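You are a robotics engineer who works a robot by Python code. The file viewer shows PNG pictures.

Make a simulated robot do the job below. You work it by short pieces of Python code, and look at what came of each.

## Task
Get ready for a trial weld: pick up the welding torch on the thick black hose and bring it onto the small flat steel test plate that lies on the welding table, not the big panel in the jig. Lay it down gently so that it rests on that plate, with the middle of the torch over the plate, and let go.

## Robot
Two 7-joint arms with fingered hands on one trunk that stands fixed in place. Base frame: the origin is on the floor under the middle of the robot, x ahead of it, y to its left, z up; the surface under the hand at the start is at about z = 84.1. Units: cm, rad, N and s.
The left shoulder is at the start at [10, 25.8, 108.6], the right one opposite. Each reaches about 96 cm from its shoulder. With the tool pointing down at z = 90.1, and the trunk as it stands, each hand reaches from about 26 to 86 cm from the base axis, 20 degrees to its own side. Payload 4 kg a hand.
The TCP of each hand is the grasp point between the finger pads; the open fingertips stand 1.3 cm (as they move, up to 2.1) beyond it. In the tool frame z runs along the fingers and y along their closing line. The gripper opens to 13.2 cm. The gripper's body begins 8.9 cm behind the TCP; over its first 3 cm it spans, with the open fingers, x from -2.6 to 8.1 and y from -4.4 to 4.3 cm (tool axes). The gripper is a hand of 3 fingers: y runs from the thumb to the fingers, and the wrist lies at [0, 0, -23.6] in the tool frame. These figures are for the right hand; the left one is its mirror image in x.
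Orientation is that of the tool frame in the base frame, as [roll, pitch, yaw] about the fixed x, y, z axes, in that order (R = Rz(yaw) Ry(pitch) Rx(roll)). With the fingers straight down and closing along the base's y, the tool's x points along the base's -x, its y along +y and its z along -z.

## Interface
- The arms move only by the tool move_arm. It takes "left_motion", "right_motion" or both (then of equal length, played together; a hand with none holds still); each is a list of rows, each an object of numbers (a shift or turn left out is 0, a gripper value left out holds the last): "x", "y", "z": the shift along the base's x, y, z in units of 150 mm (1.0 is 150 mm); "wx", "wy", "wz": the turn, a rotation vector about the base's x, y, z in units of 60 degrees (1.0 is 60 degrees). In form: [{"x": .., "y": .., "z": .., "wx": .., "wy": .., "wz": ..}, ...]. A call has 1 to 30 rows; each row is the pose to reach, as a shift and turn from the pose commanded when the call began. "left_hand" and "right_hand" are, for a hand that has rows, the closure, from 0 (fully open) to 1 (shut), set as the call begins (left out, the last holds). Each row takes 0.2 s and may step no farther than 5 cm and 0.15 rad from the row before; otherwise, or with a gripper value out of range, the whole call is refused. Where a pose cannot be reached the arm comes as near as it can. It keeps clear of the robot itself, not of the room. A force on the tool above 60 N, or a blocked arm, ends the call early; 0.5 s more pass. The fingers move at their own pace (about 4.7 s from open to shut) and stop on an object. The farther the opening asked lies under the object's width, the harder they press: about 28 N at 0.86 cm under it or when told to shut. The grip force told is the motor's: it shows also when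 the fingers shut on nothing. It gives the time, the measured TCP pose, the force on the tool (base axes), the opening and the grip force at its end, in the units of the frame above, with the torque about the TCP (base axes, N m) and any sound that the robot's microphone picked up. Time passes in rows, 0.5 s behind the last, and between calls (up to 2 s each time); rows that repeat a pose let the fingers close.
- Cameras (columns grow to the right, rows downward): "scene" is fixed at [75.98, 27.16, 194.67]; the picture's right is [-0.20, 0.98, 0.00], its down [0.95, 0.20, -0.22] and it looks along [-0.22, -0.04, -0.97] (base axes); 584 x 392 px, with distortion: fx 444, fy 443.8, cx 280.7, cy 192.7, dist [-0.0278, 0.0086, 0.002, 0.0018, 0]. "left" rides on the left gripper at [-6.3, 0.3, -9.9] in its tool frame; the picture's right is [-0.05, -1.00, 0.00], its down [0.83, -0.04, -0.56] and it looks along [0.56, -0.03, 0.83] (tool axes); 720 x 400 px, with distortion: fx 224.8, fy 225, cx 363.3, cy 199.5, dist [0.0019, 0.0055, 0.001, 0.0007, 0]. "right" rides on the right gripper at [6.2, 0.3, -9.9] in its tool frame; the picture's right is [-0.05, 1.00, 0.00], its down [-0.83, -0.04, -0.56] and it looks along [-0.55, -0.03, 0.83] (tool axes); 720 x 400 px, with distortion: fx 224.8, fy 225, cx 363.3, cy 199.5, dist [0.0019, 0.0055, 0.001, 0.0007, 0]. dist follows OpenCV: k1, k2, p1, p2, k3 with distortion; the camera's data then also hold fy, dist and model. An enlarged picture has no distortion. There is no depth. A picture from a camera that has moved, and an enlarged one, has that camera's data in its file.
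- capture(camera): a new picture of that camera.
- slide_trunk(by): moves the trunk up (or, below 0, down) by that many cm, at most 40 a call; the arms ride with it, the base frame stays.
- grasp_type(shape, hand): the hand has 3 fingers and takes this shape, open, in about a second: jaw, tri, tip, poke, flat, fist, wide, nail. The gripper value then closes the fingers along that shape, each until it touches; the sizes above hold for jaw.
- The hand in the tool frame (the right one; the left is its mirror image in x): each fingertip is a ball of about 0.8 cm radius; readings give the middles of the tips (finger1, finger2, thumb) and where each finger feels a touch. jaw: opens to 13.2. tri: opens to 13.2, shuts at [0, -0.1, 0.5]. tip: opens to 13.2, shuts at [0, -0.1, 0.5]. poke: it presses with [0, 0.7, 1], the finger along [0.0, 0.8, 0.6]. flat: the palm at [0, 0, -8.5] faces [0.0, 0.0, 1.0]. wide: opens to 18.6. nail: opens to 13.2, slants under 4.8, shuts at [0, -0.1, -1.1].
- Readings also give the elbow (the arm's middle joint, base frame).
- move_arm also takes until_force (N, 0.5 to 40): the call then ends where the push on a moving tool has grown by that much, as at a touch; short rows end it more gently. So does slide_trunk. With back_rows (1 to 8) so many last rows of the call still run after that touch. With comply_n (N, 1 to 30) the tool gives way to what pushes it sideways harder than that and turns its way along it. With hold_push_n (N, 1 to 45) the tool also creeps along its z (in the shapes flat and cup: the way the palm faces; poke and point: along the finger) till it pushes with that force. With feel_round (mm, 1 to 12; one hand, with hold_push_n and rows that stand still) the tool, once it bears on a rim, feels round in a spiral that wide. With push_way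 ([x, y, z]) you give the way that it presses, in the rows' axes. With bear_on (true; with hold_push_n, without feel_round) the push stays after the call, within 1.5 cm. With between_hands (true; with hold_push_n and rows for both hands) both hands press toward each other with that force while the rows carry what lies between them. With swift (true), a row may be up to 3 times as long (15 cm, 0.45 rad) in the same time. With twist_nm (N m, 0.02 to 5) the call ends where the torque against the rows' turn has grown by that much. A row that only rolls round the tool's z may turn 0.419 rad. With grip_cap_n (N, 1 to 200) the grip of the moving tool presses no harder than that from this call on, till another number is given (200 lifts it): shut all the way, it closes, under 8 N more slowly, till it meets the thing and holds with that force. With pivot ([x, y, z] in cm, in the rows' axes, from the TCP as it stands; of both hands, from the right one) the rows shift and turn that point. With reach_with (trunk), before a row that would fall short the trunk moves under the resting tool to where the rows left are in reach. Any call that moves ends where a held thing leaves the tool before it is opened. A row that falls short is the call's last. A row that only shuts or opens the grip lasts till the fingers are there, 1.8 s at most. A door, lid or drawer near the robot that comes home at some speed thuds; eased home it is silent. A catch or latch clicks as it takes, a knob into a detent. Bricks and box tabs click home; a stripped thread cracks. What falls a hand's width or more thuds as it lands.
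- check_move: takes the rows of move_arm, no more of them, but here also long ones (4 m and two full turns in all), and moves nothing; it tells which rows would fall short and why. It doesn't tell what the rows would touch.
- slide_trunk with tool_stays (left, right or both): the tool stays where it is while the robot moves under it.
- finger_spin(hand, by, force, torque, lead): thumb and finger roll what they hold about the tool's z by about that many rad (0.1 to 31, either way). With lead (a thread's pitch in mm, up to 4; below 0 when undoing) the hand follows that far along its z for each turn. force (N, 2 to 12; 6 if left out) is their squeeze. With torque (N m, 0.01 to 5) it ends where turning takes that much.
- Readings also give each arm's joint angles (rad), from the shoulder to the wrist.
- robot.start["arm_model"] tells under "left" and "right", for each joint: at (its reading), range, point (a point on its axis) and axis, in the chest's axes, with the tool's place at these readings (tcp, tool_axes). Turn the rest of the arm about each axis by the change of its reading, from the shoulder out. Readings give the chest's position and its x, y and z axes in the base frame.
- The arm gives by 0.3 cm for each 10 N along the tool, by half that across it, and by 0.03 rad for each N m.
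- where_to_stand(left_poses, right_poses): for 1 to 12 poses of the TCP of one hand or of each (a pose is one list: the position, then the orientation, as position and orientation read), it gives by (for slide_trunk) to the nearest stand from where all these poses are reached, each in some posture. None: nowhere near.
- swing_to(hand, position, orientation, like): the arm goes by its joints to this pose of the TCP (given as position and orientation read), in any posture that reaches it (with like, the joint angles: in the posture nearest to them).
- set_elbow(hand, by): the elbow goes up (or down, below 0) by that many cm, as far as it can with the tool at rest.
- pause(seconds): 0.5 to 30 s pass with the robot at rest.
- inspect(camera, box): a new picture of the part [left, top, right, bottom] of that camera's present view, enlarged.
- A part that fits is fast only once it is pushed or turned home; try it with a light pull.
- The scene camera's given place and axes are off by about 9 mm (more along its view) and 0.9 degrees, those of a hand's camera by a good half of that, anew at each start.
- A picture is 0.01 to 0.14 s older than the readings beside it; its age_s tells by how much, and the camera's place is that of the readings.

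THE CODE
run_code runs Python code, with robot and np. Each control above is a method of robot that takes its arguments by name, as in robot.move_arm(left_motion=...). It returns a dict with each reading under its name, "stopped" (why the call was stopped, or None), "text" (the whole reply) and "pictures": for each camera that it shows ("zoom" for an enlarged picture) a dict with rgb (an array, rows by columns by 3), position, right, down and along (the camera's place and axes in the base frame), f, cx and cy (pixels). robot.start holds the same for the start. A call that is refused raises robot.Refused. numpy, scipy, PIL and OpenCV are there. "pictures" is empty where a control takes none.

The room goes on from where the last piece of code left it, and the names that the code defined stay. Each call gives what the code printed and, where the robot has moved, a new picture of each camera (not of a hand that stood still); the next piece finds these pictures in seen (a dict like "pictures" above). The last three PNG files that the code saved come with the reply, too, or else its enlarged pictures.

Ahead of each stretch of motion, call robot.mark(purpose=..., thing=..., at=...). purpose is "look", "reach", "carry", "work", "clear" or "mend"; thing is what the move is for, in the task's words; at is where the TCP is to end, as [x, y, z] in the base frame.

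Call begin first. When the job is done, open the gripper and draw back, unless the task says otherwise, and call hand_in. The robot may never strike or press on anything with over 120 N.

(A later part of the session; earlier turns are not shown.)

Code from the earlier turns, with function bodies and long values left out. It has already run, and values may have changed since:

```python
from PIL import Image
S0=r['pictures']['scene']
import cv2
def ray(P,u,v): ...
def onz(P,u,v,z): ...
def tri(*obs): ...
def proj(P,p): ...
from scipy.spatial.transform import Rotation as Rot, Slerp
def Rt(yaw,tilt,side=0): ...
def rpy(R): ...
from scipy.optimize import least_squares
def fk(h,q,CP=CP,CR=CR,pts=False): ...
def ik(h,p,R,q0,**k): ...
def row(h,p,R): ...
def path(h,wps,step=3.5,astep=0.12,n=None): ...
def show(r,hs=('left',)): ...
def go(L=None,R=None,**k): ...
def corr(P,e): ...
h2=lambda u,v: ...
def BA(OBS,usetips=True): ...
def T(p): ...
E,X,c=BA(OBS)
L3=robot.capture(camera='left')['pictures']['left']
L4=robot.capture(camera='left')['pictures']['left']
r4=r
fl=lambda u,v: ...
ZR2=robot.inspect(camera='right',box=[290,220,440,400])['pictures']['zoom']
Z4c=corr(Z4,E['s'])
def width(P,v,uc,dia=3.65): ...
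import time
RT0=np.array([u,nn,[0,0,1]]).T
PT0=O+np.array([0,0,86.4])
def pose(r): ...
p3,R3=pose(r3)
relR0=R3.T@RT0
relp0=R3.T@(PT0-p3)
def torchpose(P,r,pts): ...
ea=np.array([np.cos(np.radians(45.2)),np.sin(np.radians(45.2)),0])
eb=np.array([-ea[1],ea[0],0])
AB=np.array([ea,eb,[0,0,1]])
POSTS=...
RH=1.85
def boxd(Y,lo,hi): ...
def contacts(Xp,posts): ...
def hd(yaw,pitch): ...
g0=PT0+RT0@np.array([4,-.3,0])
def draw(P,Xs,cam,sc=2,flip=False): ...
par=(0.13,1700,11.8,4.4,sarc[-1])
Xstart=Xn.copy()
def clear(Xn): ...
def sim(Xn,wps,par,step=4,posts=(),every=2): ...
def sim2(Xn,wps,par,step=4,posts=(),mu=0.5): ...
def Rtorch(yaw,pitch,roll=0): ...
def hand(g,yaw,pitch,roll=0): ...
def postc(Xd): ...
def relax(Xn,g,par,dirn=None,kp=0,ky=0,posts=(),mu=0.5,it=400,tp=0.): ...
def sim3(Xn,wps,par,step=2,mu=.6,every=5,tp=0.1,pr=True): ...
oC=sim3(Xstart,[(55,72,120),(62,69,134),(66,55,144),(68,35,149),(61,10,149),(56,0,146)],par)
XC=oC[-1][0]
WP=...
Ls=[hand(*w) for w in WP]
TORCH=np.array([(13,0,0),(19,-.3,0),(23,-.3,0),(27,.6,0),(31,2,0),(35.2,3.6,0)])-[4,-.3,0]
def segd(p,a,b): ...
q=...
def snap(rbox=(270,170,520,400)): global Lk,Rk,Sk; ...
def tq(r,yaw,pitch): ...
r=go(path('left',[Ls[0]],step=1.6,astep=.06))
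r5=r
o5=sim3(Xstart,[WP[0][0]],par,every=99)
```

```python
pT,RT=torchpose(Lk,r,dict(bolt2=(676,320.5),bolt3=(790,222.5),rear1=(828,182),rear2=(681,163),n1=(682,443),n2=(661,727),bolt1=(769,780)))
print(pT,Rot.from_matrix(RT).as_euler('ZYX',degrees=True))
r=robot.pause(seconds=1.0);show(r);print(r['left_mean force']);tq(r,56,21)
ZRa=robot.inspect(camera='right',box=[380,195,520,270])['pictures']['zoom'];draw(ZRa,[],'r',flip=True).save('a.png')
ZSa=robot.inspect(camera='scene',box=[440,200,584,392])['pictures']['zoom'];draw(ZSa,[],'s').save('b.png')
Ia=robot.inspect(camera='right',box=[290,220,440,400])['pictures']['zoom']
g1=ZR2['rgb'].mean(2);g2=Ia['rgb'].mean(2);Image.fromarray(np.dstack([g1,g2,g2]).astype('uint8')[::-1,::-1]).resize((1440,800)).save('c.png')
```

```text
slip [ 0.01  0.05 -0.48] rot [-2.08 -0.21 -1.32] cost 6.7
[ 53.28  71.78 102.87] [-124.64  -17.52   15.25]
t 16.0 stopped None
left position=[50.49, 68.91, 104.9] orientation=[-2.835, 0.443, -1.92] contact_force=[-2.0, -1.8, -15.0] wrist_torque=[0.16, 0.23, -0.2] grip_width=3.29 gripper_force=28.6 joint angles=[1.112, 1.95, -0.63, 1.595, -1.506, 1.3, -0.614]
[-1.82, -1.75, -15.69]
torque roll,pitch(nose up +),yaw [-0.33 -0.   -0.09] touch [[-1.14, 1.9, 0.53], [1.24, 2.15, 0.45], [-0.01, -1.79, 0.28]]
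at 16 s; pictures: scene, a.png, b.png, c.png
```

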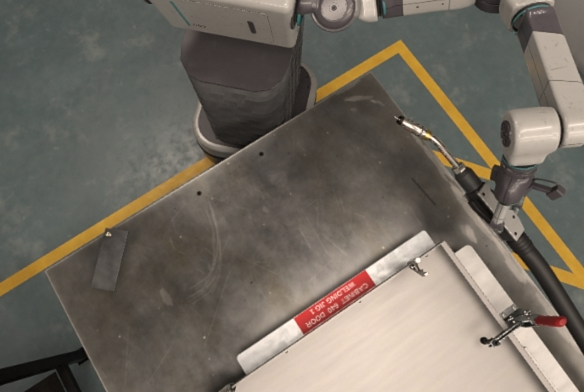

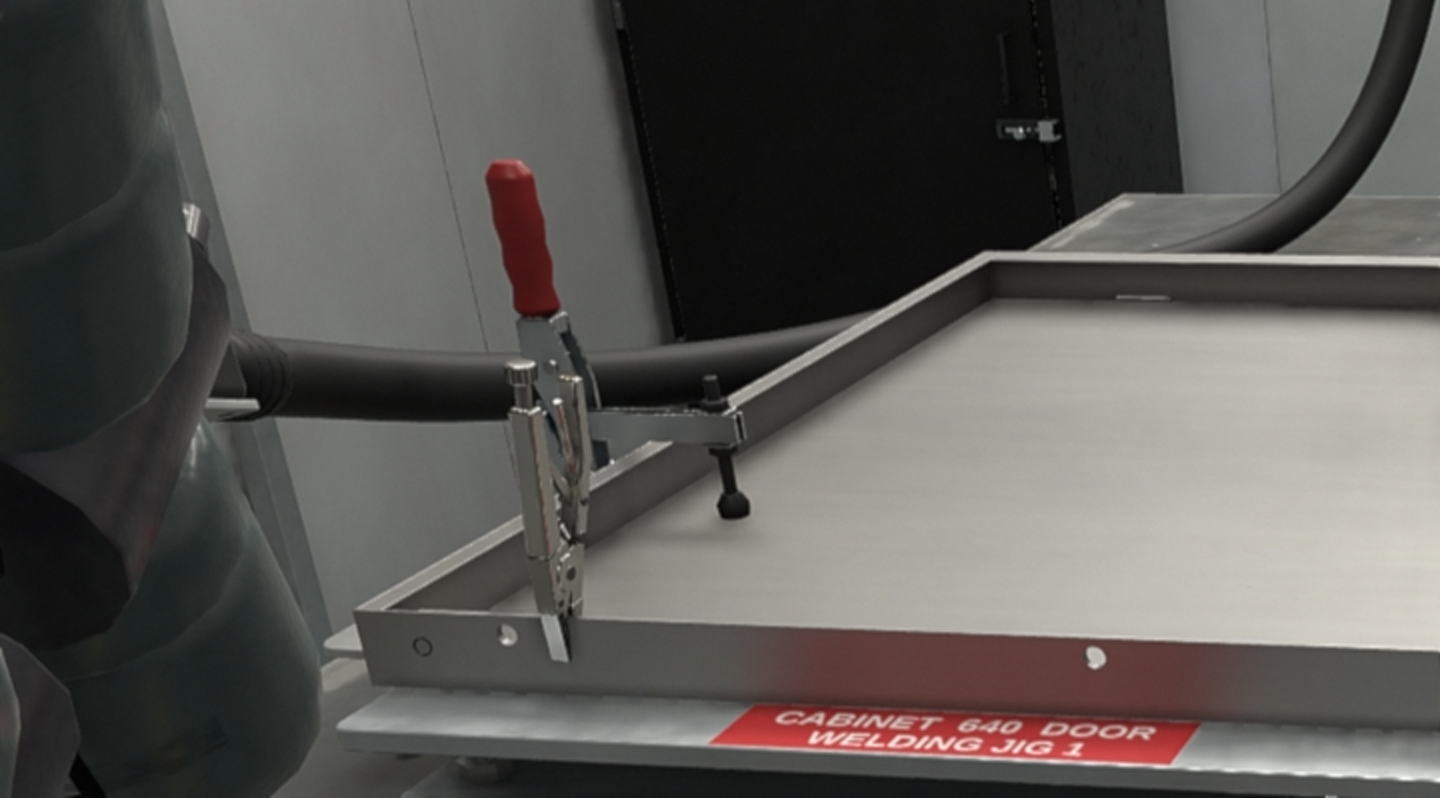

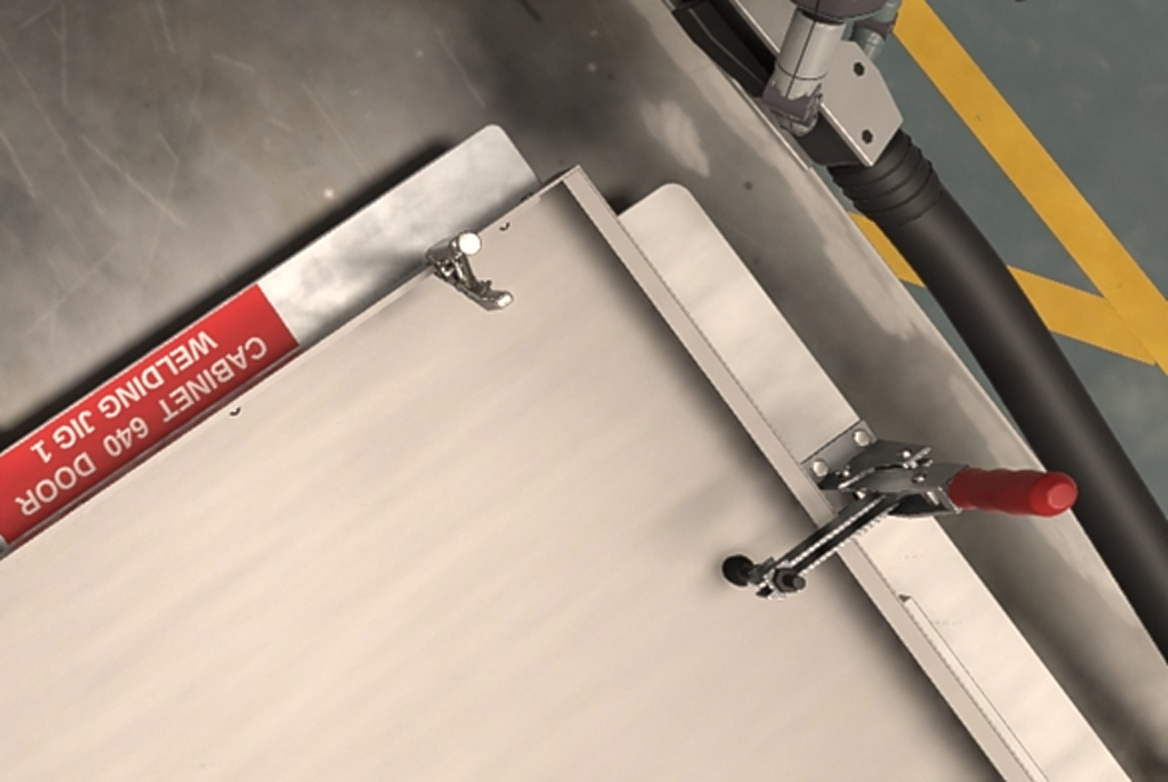

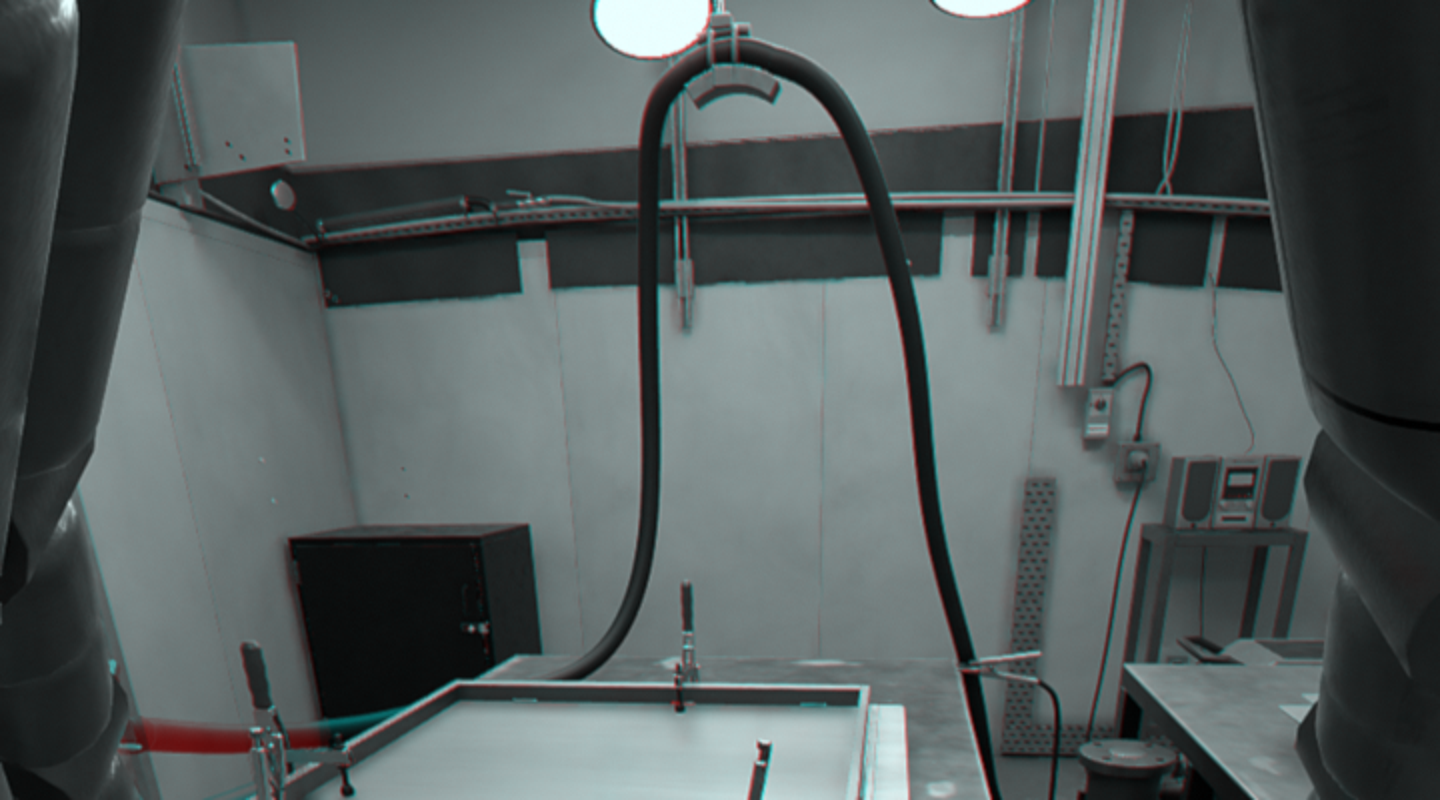

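```python
def curve3d(PS,sp,PR,rp,zr=(85,150)):
    PSc=corr(PS,E['s']);PRc=corr(PR,E['r']);rp=np.array([fl(*p) for p in rp]);out=[]
    for uv in sp:
        best=None
        for z in np.arange(*zr,.1):
            p=onz(PSc,*h2(*uv),z);q=proj(PRc,p);d=min(segd(q,a,b) for a,b in zip(rp[:-1],rp[1:]))
            if best is None or d<best[0]: best=(d,p)
        out.append(best[1])
    return np.array(out)
C5=curve3d(ZSa,[(910,212),(968,292),(1032,390),(1100,493),(1168,590)],ZRa,[(250,375),(285,378),(400,385),(500,387),(620,380),(720,368),(800,354),(870,337)]);print(C5)
ZRac=corr(ZRa,E['r'])
for uv in [(620,380),(720,368),(800,354),(870,337)]:
    o,d=ray(ZRac,*fl(*uv));print(o+d*(14.5-o@eb)/(d@eb))
def feats(P,guess):
    g=cv2.cvtColor(P['rgb'],cv2.COLOR_RGB2GRAY).astype(np.float32);out={}
    for k,uv in guess.items():
        x,y=h2(*uv)
        if k.startswith('bolt'):
            for _ in range(3):
                x0,y0=int(round(x)),int(round(y));w=g[y0-13:y0+14,x0-13:x0+14]
                if w.shape!=(27,27): break
                hi_=np.percentile(w,80);lo_=np.percentile(w,5);m=np.clip((hi_-w)/(hi_-lo_)*1.6-.3,0,1);yy,xx=np.mgrid[-13:14,-13:14];m*=np.hypot(xx,yy)<13
                x,y=x0+(m*xx).sum()/m.sum(),y0+(m*yy).sum()/m.sum()
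        else:
            x,y=cv2.cornerSubPix(g,np.array([[[x,y]]],np.float32),(4,4),(-1,-1),(3,40,.01))[0,0]
        out[k]=(2*x+.5,2*y+.5)
    return out
f3=feats(L3,dict(bolt2=(672,319),bolt3=(788,212),rear1=(826,168),rear2=(676,160),n1=(681,441),n2=(663,733),bolt1=(779,792)))
L3c=corr(L3,E['l']);TP={k:np.r_[T(onz(L3c,*h2(*uv),88.75))[:2],2.35] for k,uv in f3.items()};print(TP)
def torchpose(P,r,pts):
    pts=feats(P,pts);p,R=pose(r);Pc=corr(P,E['l']);Ra=R@relR0;pa=p+R@relp0;g=np.array([4,-.3,0])
    def mk(x): Rx=Ra@Rot.from_rotvec(x[3:]).as_matrix();return pa+Ra@(g+x[:3])-Rx@g,Rx
    def f(x):
        a,b=mk(x);return np.concatenate([proj(Pc,a+b@TP[k])-h2(*uv) for k,uv in pts.items()])
    s=least_squares(f,np.zeros(6),loss='soft_l1',f_scale=.5);a,b=mk(s.x);e=Rot.from_matrix(b).as_euler('ZYX',degrees=True)
    print('slip',s.x[:3],'rot',np.degrees(s.x[3:]),'cost',round(s.cost,1),'grasp pt',a+b@g,'yaw,pitch,roll',np.array([(e[0]+180)%360,-e[1],e[2]]));return a,b
torchpose(L4,r4,dict(bolt2=(672.5,315),bolt3=(786,214.5),rear1=(823,175),rear2=(678,166),n1=(680,436),n2=(659,738),bolt1=(778,797)))
L5=Lk;pT,RT=torchpose(L5,r5,dict(bolt2=(676,320.5),bolt3=(790,222.5),rear1=(828,182),rear2=(681,163),n1=(682,443),n2=(661,727),bolt1=(769,780)))
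```

```text
[[ 55.44  76.02 101.3 ]
 [ 58.64  80.22  99.6 ]
 [ 62.72  85.01  97.6 ]
 [ 67.08  90.09  95.6 ]
 [ 71.22  94.94  94.  ]]
[74.66 95.76 93.4 ]
[ 82.45 103.61  91.08]
[ 89.7  110.9   89.22]
[ 96.97 118.22  87.69]
{'bolt2': array([ 3.75, -1.57,  2.35]), 'bolt3': array([1.26, 0.75, 2.35]), 'rear1': array([0.15, 1.57, 2.35]), 'rear2': array([ 0.11, -1.7 ,  2.35]), 'n1': array([ 6.25, -1.22,  2.35]), 'n2': array([11.24, -1.29,  2.35]), 'bolt1': array([12.07,  0.72,  2.35])}
slip [-0.01 -0.02 -0.17] rot [-0.81 -2.83 -0.25] cost 1.1 grasp pt [48.45 67.08 91.33] yaw,pitch,roll [51.76  3.29 -0.64]
slip [-0.04 -0.04 -0.41] rot [-5.25  0.43 -1.03] cost 0.4 grasp pt [ 50.8   68.9  104.02] yaw,pitch,roll [55.81 17.01 11.94]
at 16 s; pictures: none, as the robot has not moved
```

```python
S0c=corr(S0,E['s'])
h0=[onz(Z4c,*h2(*uv),85.95) for uv in [(650,40),(790,230),(936,430),(1150,700)]];print(h0)
pts=np.array([g0+8.5*hd(52.1,0)]+h0+[(100,119,86),(115,129,86),(130,133,86),(141,133,88),(151,132,99),(155,131,120),(155,128,150),(155,122,175),(158,119,183),(165,115,186)])
from scipy.interpolate import CubicSpline,PchipInterpolator
sa=np.r_[0,np.cumsum(np.linalg.norm(np.diff(pts,axis=0),axis=1))];NL=24
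REST=PchipInterpolator(sa,pts)(np.linspace(sa[-1],0,NL+1))   # saddle ... relief end
REST=np.vstack([REST,g0]);EV=np.diff(REST,axis=0);NJ=NL+1;LS=sa[-1]/NL
FR=np.array([.125,.375,.625,.875]);LI=np.r_[np.repeat(np.arange(NL),4)]
def skew(v):
    S=np.zeros(v.shape[:-1]+(3,3));S[...,0,1]=-v[...,2];S[...,0,2]=v[...,1];S[...,1,0]=v[...,2];S[...,1,2]=-v[...,0];S[...,2,0]=-v[...,1];S[...,2,1]=v[...,0];return S
def nodes(Rs): e=Rs.apply(EV);return np.vstack([REST[0],REST[0]+np.cumsum(e,0)]),e
# sample points = REST0 + Wm@e
Wm=np.array([np.r_[np.ones(i),f,np.zeros(NJ-i-1)] for i in range(NL) for f in FR])
def allc(P,posts=True):
    Y=P@AB.T;cs=[(P[:,2]-84.1,np.tile([0,0,1.],(len(P),1))),boxd(Y,(82,-62.8,60),(150,4,90.9)),boxd(Y,(88,0,60),(146,9,90)),
      boxd(Y,(82,2,60),(150,4,94.2)),boxd(Y,(82,-62.8,60),(150,-60.8,94.2)),boxd(Y,(81.5,-62.8,60),(83.3,4,94.2)),boxd(Y,(148,-62.8,60),(150,4,94.2))]
    D=np.array([c[0]-RH for c in cs]).T;Nn=np.array([c[1] for c in cs]).transpose(1,0,2)
    if posts: d,n=postc(P);D=np.c_[D,d];Nn=np.concatenate([Nn,n],1)
    return D,Nn
def solve(Rs,g,Rt_,par,kr=0.,mu=.6,posts=True,iters=60,kg=50.):
    w,EI,Wt,dc=par[:4];k=EI/LS;kc=4.;P0=REST[0]+Wm@Rs.apply(EV);fn=kc*np.maximum(-allc(P0,posts)[0],0).sum(1)
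    Rg=Rot.from_matrix(Rt_@RT0.T) if Rt_ is not None else None
    def ev(Rs,H=False):
        e=Rs.apply(EV);P=REST[0]+Wm@e;Rp=Rot.concatenate([Rot.identity(),Rs[:-1]]);th=(Rs*Rp.inv()).as_rotvec();pe=REST[0]+e.sum(0)
        D,Nn=allc(P,posts);pz=np.maximum(-D,0);dP=P-P0;s=np.sqrt((dP**2).sum(1)+.01)
        En=.5*k*(th**2).sum()+w*LS/4*P[:,2].sum()+Wt*(pe[2]+e[-1,2]*dc/8.5)+.5*kc*(pz**2).sum()+mu*fn@s+.5*kg*((pe-g)**2).sum()
        er=(Rs[-1]*Rg.inv()).as_rotvec() if Rg is not None else np.zeros(3);En+=.5*kr*er@er
        if not H: return En
        GP=-(kc*pz[:,:,None]*Nn).sum(1)+(mu*fn/s)[:,None]*dP;GP[:,2]+=w*LS/4
        Ge=Wm.T@GP+kg*(pe-g);Ge[:,2]+=Wt;Ge[-1,2]+=Wt*dc/8.5
        Gr=np.cross(e,Ge)+k*th;Gr[:-1]-=k*th[1:];Gr[-1]+=kr*er
        HP=kc*np.einsum('pc,pci,pcj->pij',(D<0.02)*1.,Nn,Nn)+(mu*fn/s)[:,None,None]*np.eye(3)
        He=np.einsum('pa,pb,pij->aibj',Wm,Wm,HP,optimize=True)+kg*np.eye(3)[None,:,None,:];J=-skew(e)
        Hr=np.einsum('aik,aibj,bjl->akbl',J,He,J,optimize=True).reshape(3*NJ,3*NJ)
        Lm=2*np.eye(NJ)-np.eye(NJ,k=1)-np.eye(NJ,k=-1);Lm[-1,-1]=1+kr/k
        return En,Gr.ravel(),Hr+k*np.kron(Lm,np.eye(3))+40*np.eye(3*NJ),kg*(pe-g),kr*er/100
    for it in range(iters):
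        En,Gr,H,F,tau=ev(Rs,True);dx=-np.linalg.solve(H,Gr)
        if -dx@Gr<1e-5: break
        a=min(1,.15/np.abs(dx).max())
        for _ in range(8):
            R2=Rot.from_rotvec(a*dx.reshape(-1,3))*Rs
            if ev(R2)<En: break
            a*=.5
        Rs=R2
    En,Gr,H,F,tau=ev(Rs,True)
    return Rs,F,tau
def ypr(R): e=Rot.from_matrix(R).as_euler('ZYX',degrees=True);return np.array([(e[0]+270)%360-90,-e[1],e[2]])
def hist(par,states,mu=.6):
    Rs=Rot.identity(NJ);prev=np.r_[g0,52.1,0,0];out=[]
    for _ in range(2): Rs,F,tau=solve(Rs,g0,RT0,par,kr=2e4,mu=mu)
    for st in states:
        st=np.array(st,float);n=int(np.ceil(np.linalg.norm(st[:3]-prev[:3])/2.5))
        for i in range(1,n+1):
            x=prev+(st-prev)*i/n;Rs,F,tau=solve(Rs,x[:3]+[0,0,.3],Rtorch(*x[3:]),par,kr=2e4,mu=mu)
        out.append((Rs,F,tau));prev=st
    return out
ST=[(48.45,67.08,91.33,51.8,3.3,-.6),(50.8,68.9,104.0,55.8,17,12)]
t0=time.time()
for par2 in [(0.1,1e4,11.8,4.4),(0.1,2e4,11.8,4.4),(0.06,1e4,13,3),(0.1,5e3,11.8,4.4),(0.04,5e3,13.7,2)]:
    o=hist(par2,ST);Xn=nodes(o[-1][0])[0][::-1]
    print(par2,[(a[1],a[2]) for a in o],np.interp([104.5,117.6,131.6,152.2],(Xn@ea)[:14],Xn[:14,2]),round(time.time()-t0,1))
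print('measured z 97.6 94 91.1 87.7; tau4 -.085,.145,0 ; F5 -1.8,-1.75,-15.7 tau5 .18,.23,-.2')
```

```text
[array([54.95, 76.69, 85.95]), array([61.97, 83.51, 85.95]), array([69.11, 90.37, 85.95]), array([78.19, 99.94, 85.95])]
(0.1, 10000.0, 11.8, 4.4) [(array([  2.95,   2.87, -16.33]), array([-0.22,  0.21, -0.13])), (array([  0.15,  -0.32, -16.42]), array([-0.16,  0.27, -0.33]))] [96.95 92.89 89.39 86.56] 0.3
(0.1, 20000.0, 11.8, 4.4) [(array([  2.69,   2.5 , -16.85]), array([-0.37,  0.32, -0.15])), (array([ -0.52,  -0.96, -16.4 ]), array([-0.02,  0.3 , -0.48]))] [97.31 93.72 90.44 87.3 ] 0.5
(0.06, 10000.0, 13, 3) [(array([  1.76,   1.66, -15.99]), array([-0.15,  0.14, -0.09])), (array([ -0.22,  -0.46, -15.78]), array([ 0.02,  0.14, -0.25]))] [97.26 93.57 90.25 87.19] 0.8
(0.1, 5000.0, 11.8, 4.4) [(array([  3.11,   3.09, -15.77]), array([-0.08,  0.1 , -0.11])), (array([  0.98,   0.46, -16.34]), array([-0.16,  0.18, -0.26]))] [96.48 91.85 88.2  85.96] 1.1
(0.04, 5000.0, 13.7, 2) [(array([  1.24,   1.2 , -15.6 ]), array([-0.06,  0.06, -0.05])), (array([  0.01,  -0.16, -15.58]), array([-0.  ,  0.08, -0.14]))] [97.12 93.24 89.82 86.88] 1.5
measured z 97.6 94 91.1 87.7; tau4 -.085,.145,0 ; F5 -1.8,-1.75,-15.7 tau5 .18,.23,-.2
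at 16 s; pictures: none, as the robot has not moved
```

```python
par2=(0.06,1.5e4,13,3.3)
Rs5=hist(par2,ST)[-1][0]
def clr(Rs):
    P=REST[0]+Wm@Rs.apply(EV);d,n=postc(P);o=[]
    for j,k in enumerate(POSTS):
        i=d[:,j].argmin();o.append(f"{k}:{d[i,j]:.1f}{'U' if n[i,j,2]>.6 else ('L' if n[i,j]@eb>0 else 'R')}")
    return ' '.join(o)+f" low {P[P[:,2].argmin()].round(0)}"
def run(Rs,wps,par,every=4,step=2.5,mu=.6):
    out=[];j=0;a=nodes(Rs)[0][-1]
    for wp in wps:
        wp=np.array(wp,float);n=int(np.ceil(np.linalg.norm(wp-a)/step))
        for i in range(1,n+1):
            g=a+(wp-a)*i/n;Rs,F,tau=solve(Rs,g+[0,0,.3],None,par,mu=mu);j+=1;out.append((Rs,F,g,ypr(Rs[-1].as_matrix()@RT0)))
            if j%every==0 or i==n: print(g.round(0),F.round(1),out[-1][3].round(0),clr(Rs))
        a=wp
    return out
oD=run(Rs5,[(52,69,120),(52,64,135),(54,40,140),(55,10,138),(58,-8,125),(72,-12,100),(79,-9,87.2)],par2)
```

```text
[ 51.  69. 113.] [  0.9   0.9 -16.7] [52. 22.  1.] red:3.0L pl1:21.2L pl2:65.6L far:40.5L spindle:13.1L low [132. 130.  86.]
[ 52.  69. 120.] [  0.6   0.6 -16.8] [52. 27.  2.] red:2.6L pl1:22.9L pl2:66.1L far:38.3L spindle:14.7L low [131. 128.  86.]
[ 52.  68. 122.] [  0.6   0.6 -16.9] [51. 29.  3.] red:2.3L pl1:23.1L pl2:65.8L far:36.7L spindle:14.8L low [131. 126.  86.]
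[ 52.  65. 131.] [  0.7   0.8 -17.3] [51. 35.  5.] red:3.3U pl1:25.2U pl2:65.4L far:30.0L spindle:15.4U low [129. 120.  86.]
[ 52.  64. 135.] [  0.7   1.  -17.5] [53. 37.  4.] red:4.8U pl1:26.6U pl2:65.8L far:28.4L spindle:16.5U low [126. 118.  87.]
[ 52.  59. 136.] [  1.2   1.6 -17.8] [56. 36.  2.] red:4.4U pl1:24.6U pl2:63.1L far:28.4L spindle:15.7U low [126. 118.  88.]
[ 53.  50. 138.] [  1.2   1.7 -17.3] [60. 31. -2.] red:6.1U pl1:21.7U pl2:57.5L far:26.3L spindle:15.0U low [123. 115.  90.]
[ 54.  40. 140.] [  2.1   2.7 -17.9] [60. 31. -0.] red:9.4R pl1:19.1U pl2:51.0L far:20.8L spindle:13.5U low [128. 110.  92.]
[ 54.  31. 139.] [  2.4   3.2 -17.9] [62. 29.  1.] red:12.5R pl1:16.7U pl2:45.2L far:17.0L spindle:12.8U low [126. 105.  93.]
[ 55.  22. 139.] [  2.3   3.1 -17.6] [64. 27.  3.] red:15.6R pl1:15.4U pl2:39.9L far:13.1L spindle:13.1U low [123. 100.  95.]
[ 55.  12. 138.] [  2.7   3.8 -17.8] [64. 27.  8.] red:21.0R pl1:15.9U pl2:33.6L far:6.9L spindle:15.3R low [123.  93.  96.]
[ 55.  10. 138.] [  2.8   3.7 -17.8] [62. 28. 12.] red:24.1R pl1:17.2R pl2:31.1L far:3.0L spindle:17.5R low [119.  87.  96.]
[ 56.   4. 134.] [  3.1   4.2 -17.6] [62. 25. 15.] red:27.9R pl1:19.1R pl2:26.0L far:-0.1L spindle:20.3R low [120.  83.  96.]
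[ 57.  -4. 128.] [  3.6   5.4 -17.4] [65. 19. 14.] red:29.8R pl1:21.1R pl2:21.4L far:-0.2L spindle:21.8R low [118.  81.  97.]
[ 58.  -8. 125.] [  3.9   6.  -17.2] [66. 17. 14.] red:30.8R pl1:22.2R pl2:19.3L far:-0.3L spindle:22.7R low [117.  79.  98.]
[ 60.  -9. 121.] [  3.2   5.3 -16.8] [67. 15. 14.] red:31.1R pl1:22.8R pl2:17.3L far:-0.2L spindle:22.7R low [118.  80.  97.]
[ 65. -10. 112.] [  2.7   4.9 -16.2] [70. 12. 15.] red:32.7R pl1:25.2R pl2:13.3L far:-0.2L spindle:24.1R low [118.  80.  95.]
[ 70. -11. 104.] [  1.    2.4 -15.3] [75.  7. 14.] red:32.6R pl1:26.0R pl2:11.6L far:-0.1L spindle:24.0R low [119.  82.  95.]
[ 72. -12. 100.] [  0.4   1.4 -15. ] [77.  4. 14.] red:32.7R pl1:26.5R pl2:10.6L far:-0.0L spindle:24.1R low [119.  82.  94.]
[ 74. -11.  96.] [ -1.1  -2.  -14.3] [82. -2. 13.] red:30.9R pl1:24.8R pl2:11.3L far:-0.1L spindle:22.4R low [119.  83.  94.]
[79. -9. 87.] [ -1.8  -3.6 -13.5] [ 87. -15.   8.] red:31.0R pl1:25.5R pl2:9.6L far:0.9L spindle:22.4R low [79.  0. 90.]
at 16 s; pictures: none, as the robot has not moved
```

```python
GU=dict(bolt2=(676,320.5),bolt3=(790,222.5),rear1=(828,182),rear2=(681,163),n1=(682,443),n2=(661,727),bolt1=(769,780))
for _ in range(2):
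    L6=robot.capture(camera='left')['pictures']['left'];pT,RT=torchpose(L6,r,GU)
print(feats(L5,GU));print(feats(L6,GU))
relR=relR0@Rot.from_rotvec(np.radians([-2,0,0])).as_matrix();relg=relp0+relR0@np.array([4,-.3,-.4])
for WP in ([((51,68,116),53,24,2),((51,63,133),54,34,3),((53,50,137),59,32,1),((54,30,137),62,28,2),((55,10,134),63,25,10),((58,-8,122),66,16,13),((72,-12,100),75,4,10),((77,-8,88),80,-8,5)],
           [((50,67,116),53,23,2),((47,58,132),53,30,3),((48,45,136),57,29,1),((52,28,136),62,27,2),((55,10,134),63,25,10),((58,-8,122),66,16,13),((60,-5,100),70,4,10),((60,0,88),70,-8,5)]):
    print(robot.check_move(left_motion=[row('left',*hand(*w)) for w in WP])['text'])
```

```text
slip [-0.13 -0.17 -0.37] rot [-5.55  0.36 -0.8 ] cost 0.4 grasp pt [ 50.78  69.06 104.04] yaw,pitch,roll [56.01 17.16 11.75]
slip [-0.13 -0.18 -0.37] rot [-5.59  0.37 -0.81] cost 0.4 grasp pt [ 50.78  69.06 104.04] yaw,pitch,roll [56.02 17.14 11.71]
{'bolt2': (np.float64(675.3982866913018), np.float64(320.75663931125524)), 'bolt3': (np.float64(789.7731360700761), np.float64(222.68287741371654)), 'rear1': (np.float32(827.00964), np.float32(182.25494)), 'rear2': (np.float32(682.139), np.float32(161.88884)), 'n1': (np.float32(682.9947), np.float32(443.31793)), 'n2': (np.float32(661.0), np.float32(727.0)), 'bolt1': (769.0, 780.0)}
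{'bolt2': (np.float64(675.6309669936879), np.float64(320.8526584558009)), 'bolt3': (np.float64(789.802984002549), np.float64(222.80524302075054)), 'rear1': (np.float32(826.9066), np.float32(182.47714)), 'rear2': (np.float32(682.5261), np.float32(161.84032)), 'n1': (np.float32(683.422), np.float32(443.567)), 'n2': (np.float32(661.0), np.float32(727.0)), 'bolt1': (769.0, 780.0)}
left hand would fall short: row 3, 4, 5, 6, 7, 8 (row 3: joint 2, 6 at its end (1 is at the shoulder); short by 5.8 cm and 0.052 rad; no clear posture reaches the last pose from here; with reach_with the robot looks for a place from which the rows are in reach)
left fingertips at the last pose, as now bent (base frame): [[74.4, -7.0, 89.3], [74.2, -8.5, 87.4], [79.0, -8.7, 89.0]]
left hand would fall short: row 4, 5, 6, 7, 8 (row 4: joint 2, 6 at its end (1 is at the shoulder); short by 14.2 cm and 0.087 rad; another posture of the arm reaches the last pose; with reach_with the robot looks for a place from which the rows are in reach)
left fingertips at the last pose, as now bent (base frame): [[57.6, 1.4, 89.3], [57.1, 0.0, 87.4], [61.9, -1.1, 89.0]]
at 16 s; pictures: scene
```

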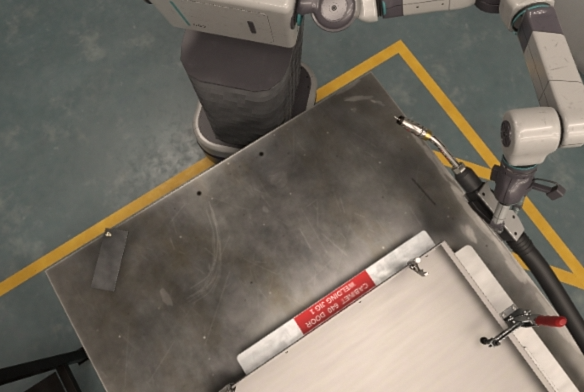

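```python
def torchpose(P,r,pts):
    pts=feats(P,pts);g=np.array([4,-.3,0])
    def mk(x): Rx=RT0@Rot.from_rotvec(x[3:]).as_matrix();return PT0+RT0@(g+x[:3])-Rx@g,Rx
    def f(x):
        a,b=mk(x);return np.concatenate([proj(L3c,a+b@TP[k])-h2(*uv) for k,uv in pts.items()])
    s=least_squares(f,np.zeros(6),loss='soft_l1',f_scale=.5);a,b=mk(s.x);p,R=pose(r);a=p+R@R3.T@(a-p3);b=R@R3.T@b
    print('slip',s.x[:3],'rot',np.degrees(s.x[3:]),'cost',round(s.cost,1),'grasp pt',a+b@g,'yaw,pitch,roll',ypr(b));return a,b
w6=((51.5,68.5,117),53,24.5,2)
robot.mark(purpose='carry',thing='welding torch',at=list(map(float,hand(*w6)[0])))
r=go(path('left',[hand(*w6)],step=1.6,astep=.05)); show(r);tq(r,53,24.5);snap();r6=r
pT,RT=torchpose(Lk,r,GU)
ST.append(tuple(np.r_[pT+RT@np.array([4,-.3,0]),ypr(RT)]));o=hist(par2,ST);print(o[-1][1:]);Xn=nodes(o[-1][0])[0]
draw(Sk,[Xn],'s').save('sk.png');draw(Rk,[Xn],'r',flip=True).save('rk.png')
WP=[((51,63,133),54,34,3),((53,50,137),59,32,1),((54,30,137),62,28,2),((55,10,134),63,25,10),((58,-8,122),66,16,13)]
for w in WP: p,R=hand(*w);print(w,robot.where_to_stand(left_poses=[list(map(float,p))+rpy(R)])['text'])
```

```text
t 18.6 stopped None
left position=[51.33, 68.54, 118.06] orientation=[-3.082, 0.35, -2.163] contact_force=[0.3, 1.2, -17.9] wrist_torque=[0.06, 0.01, 0.1] grip_width=3.26 gripper_force=27.8 joint angles=[0.361, 2.051, 0.204, 1.162, -1.384, 1.686, -0.949]
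torque roll,pitch(nose up +),yaw [ 0.   -0.04  0.11] touch [[-1.13, 1.91, 0.47], [1.2, 1.99, 0.46], [-0.02, -1.91, 0.42]]
slip [-0.01 -0.17 -0.24] rot [-4.83 -0.28 -0.8 ] cost 2.1 grasp pt [ 51.38  68.63 117.32] yaw,pitch,roll [52.18 25.09 -0.42]
(array([  0.71,   0.69, -16.78]), array([-0.03, -0.04, -0.02]))
((51, 63, 133), 54, 34, 3) by: 30.0
((53, 50, 137), 59, 32, 1) by: 30.0
((54, 30, 137), 62, 28, 2) by: 20.0
((55, 10, 134), 63, 25, 10) by: 20.0
((58, -8, 122), 66, 16, 13) by: 20.0
at 19 s; pictures: scene, left, lk.png, sk.png, rk.png
```

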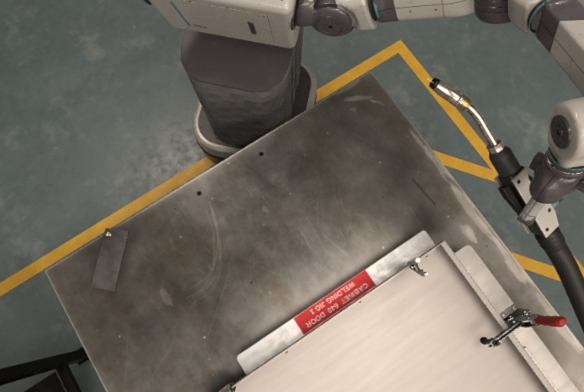

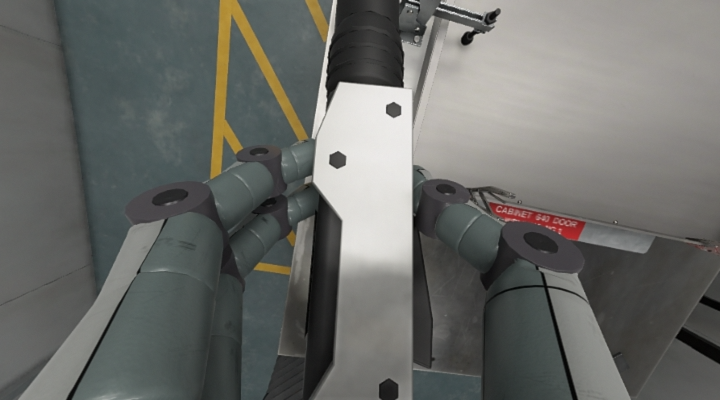

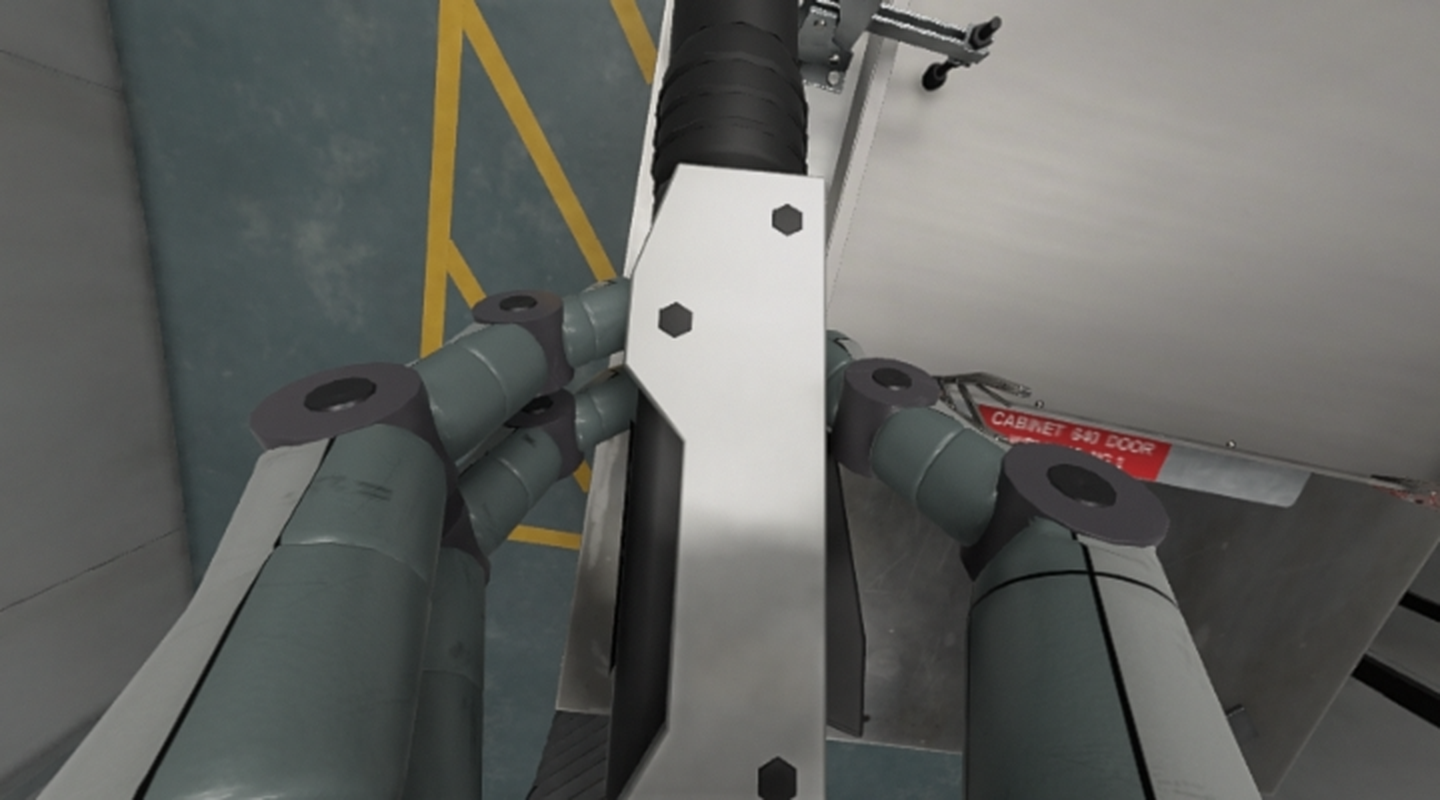

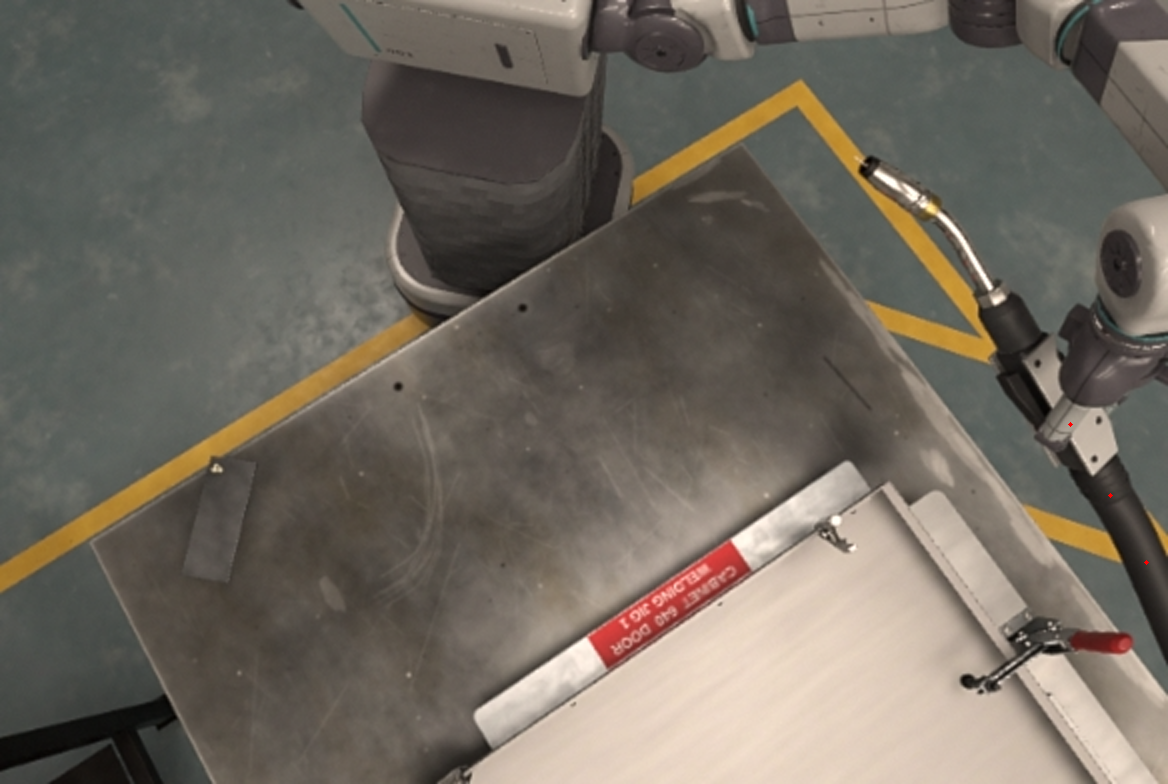

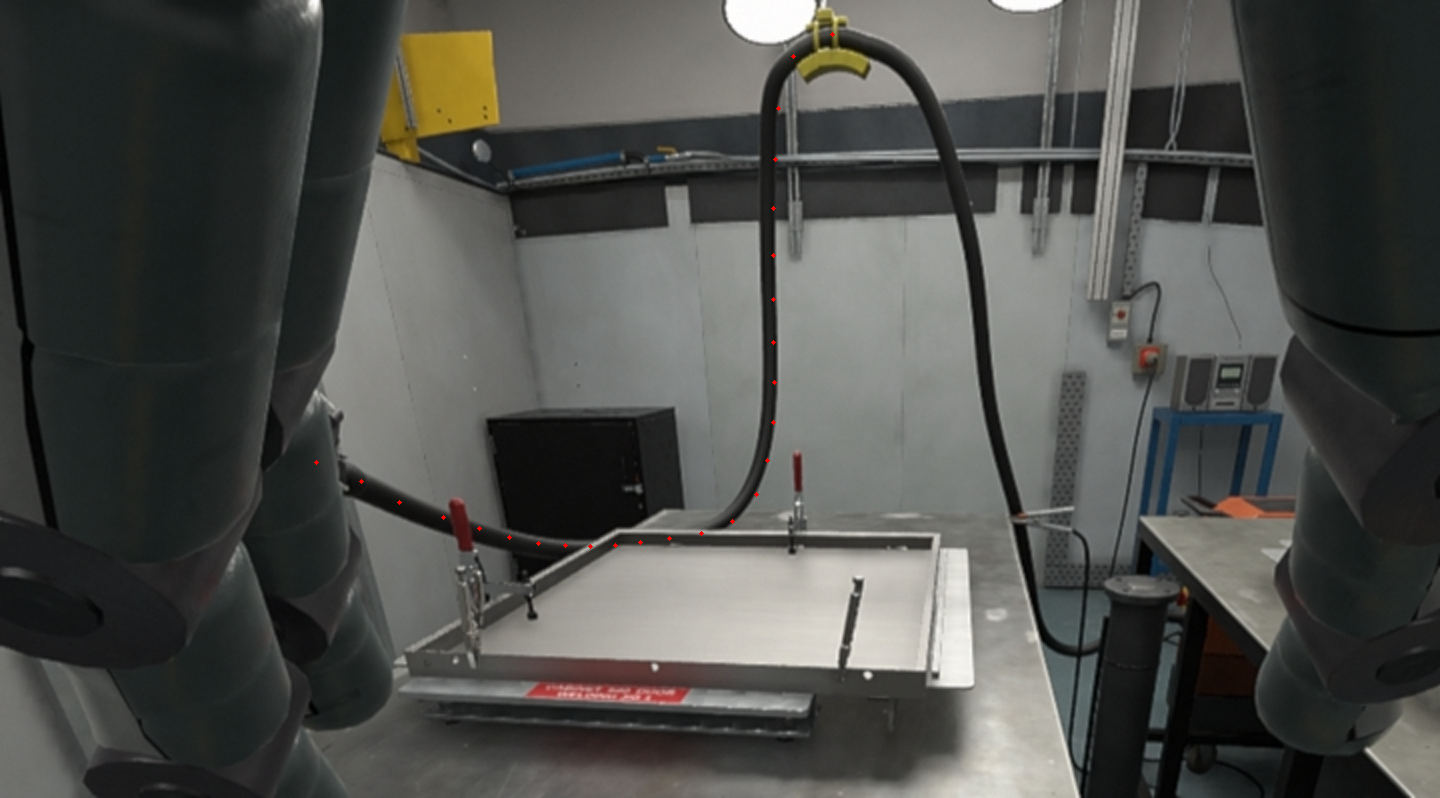

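```python
robot.mark(purpose='carry',thing='welding torch',at=r['left_position'])
r=robot.slide_trunk(by=26,tool_stays='both');print(r['text']);tq(r,53,24.5);snap();r7=r
pT,RT=torchpose(Lk,r,GU)
draw(Rk,[Xn],'r',flip=True).save('rk.png')
```

```text
time_s: 23.1
left_position: [51.27, 68.54, 117.95]
left_orientation: [-3.084, 0.349, -2.161]
left_contact_force: [0.0, 0.3, -17.4]
left_wrist_torque: [-0.01, 0.05, 0.13]
left_grip_width: 3.17
left_gripper_force: 27.2
left_shape: jaw
left_fingertips: [[-1.27, 2.5, 0.57], [1.12, 2.64, 0.61], [0.01, -2.37, 0.38]]
left_touch: [[-1.13, 2.07, 0.56], [1.28, 1.94, 0.58], [0.02, -1.74, 0.43]]
left_joint angles: [-0.367, 1.89, 0.159, 1.299, -1.438, 1.14, -0.749]
left_elbow: [8.31, 57.98, 145.87]
right_position: [49.95, -39.83, 124.84]
right_orientation: [-3.141, 0.552, -2.148]
right_contact_force: [-0.1, 0.5, -0.9]
right_wrist_torque: [0.01, 0.01, 0.0]
right_grip_width: 13.2
right_gripper_force: 0.0
right_shape: jaw
right_fingertips: [[1.21, 7.38, 0.53], [-1.16, 7.38, 0.5], [0.01, -7.56, 0.39]]
right_joint angles: [1.826, 1.524, -1.559, 2.0, 1.955, -1.306, -2.079]
right_elbow: [6.37, -59.36, 137.9]
trunk travel left (down, up): [-39.3, 6.8]
chest position: [-2.11, 0.46, 136.82]
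chest axes: [[0.9999, 0.0, -0.0166], [0.0, 1.0, -0.0024], [0.0166, 0.0024, 0.9999]]
torque roll,pitch(nose up +),yaw [0.02 0.04 0.13] touch [[-1.13, 2.07, 0.56], [1.28, 1.94, 0.58], [0.02, -1.74, 0.43]]
slip [-0.01 -0.22 -0.25] rot [-4.71 -0.48 -0.67] cost 2.6 grasp pt [ 51.28  68.66 117.21] yaw,pitch,roll [52.52 25.35 -0.48]
at 23 s; pictures: scene, lk.png, rk.png
```

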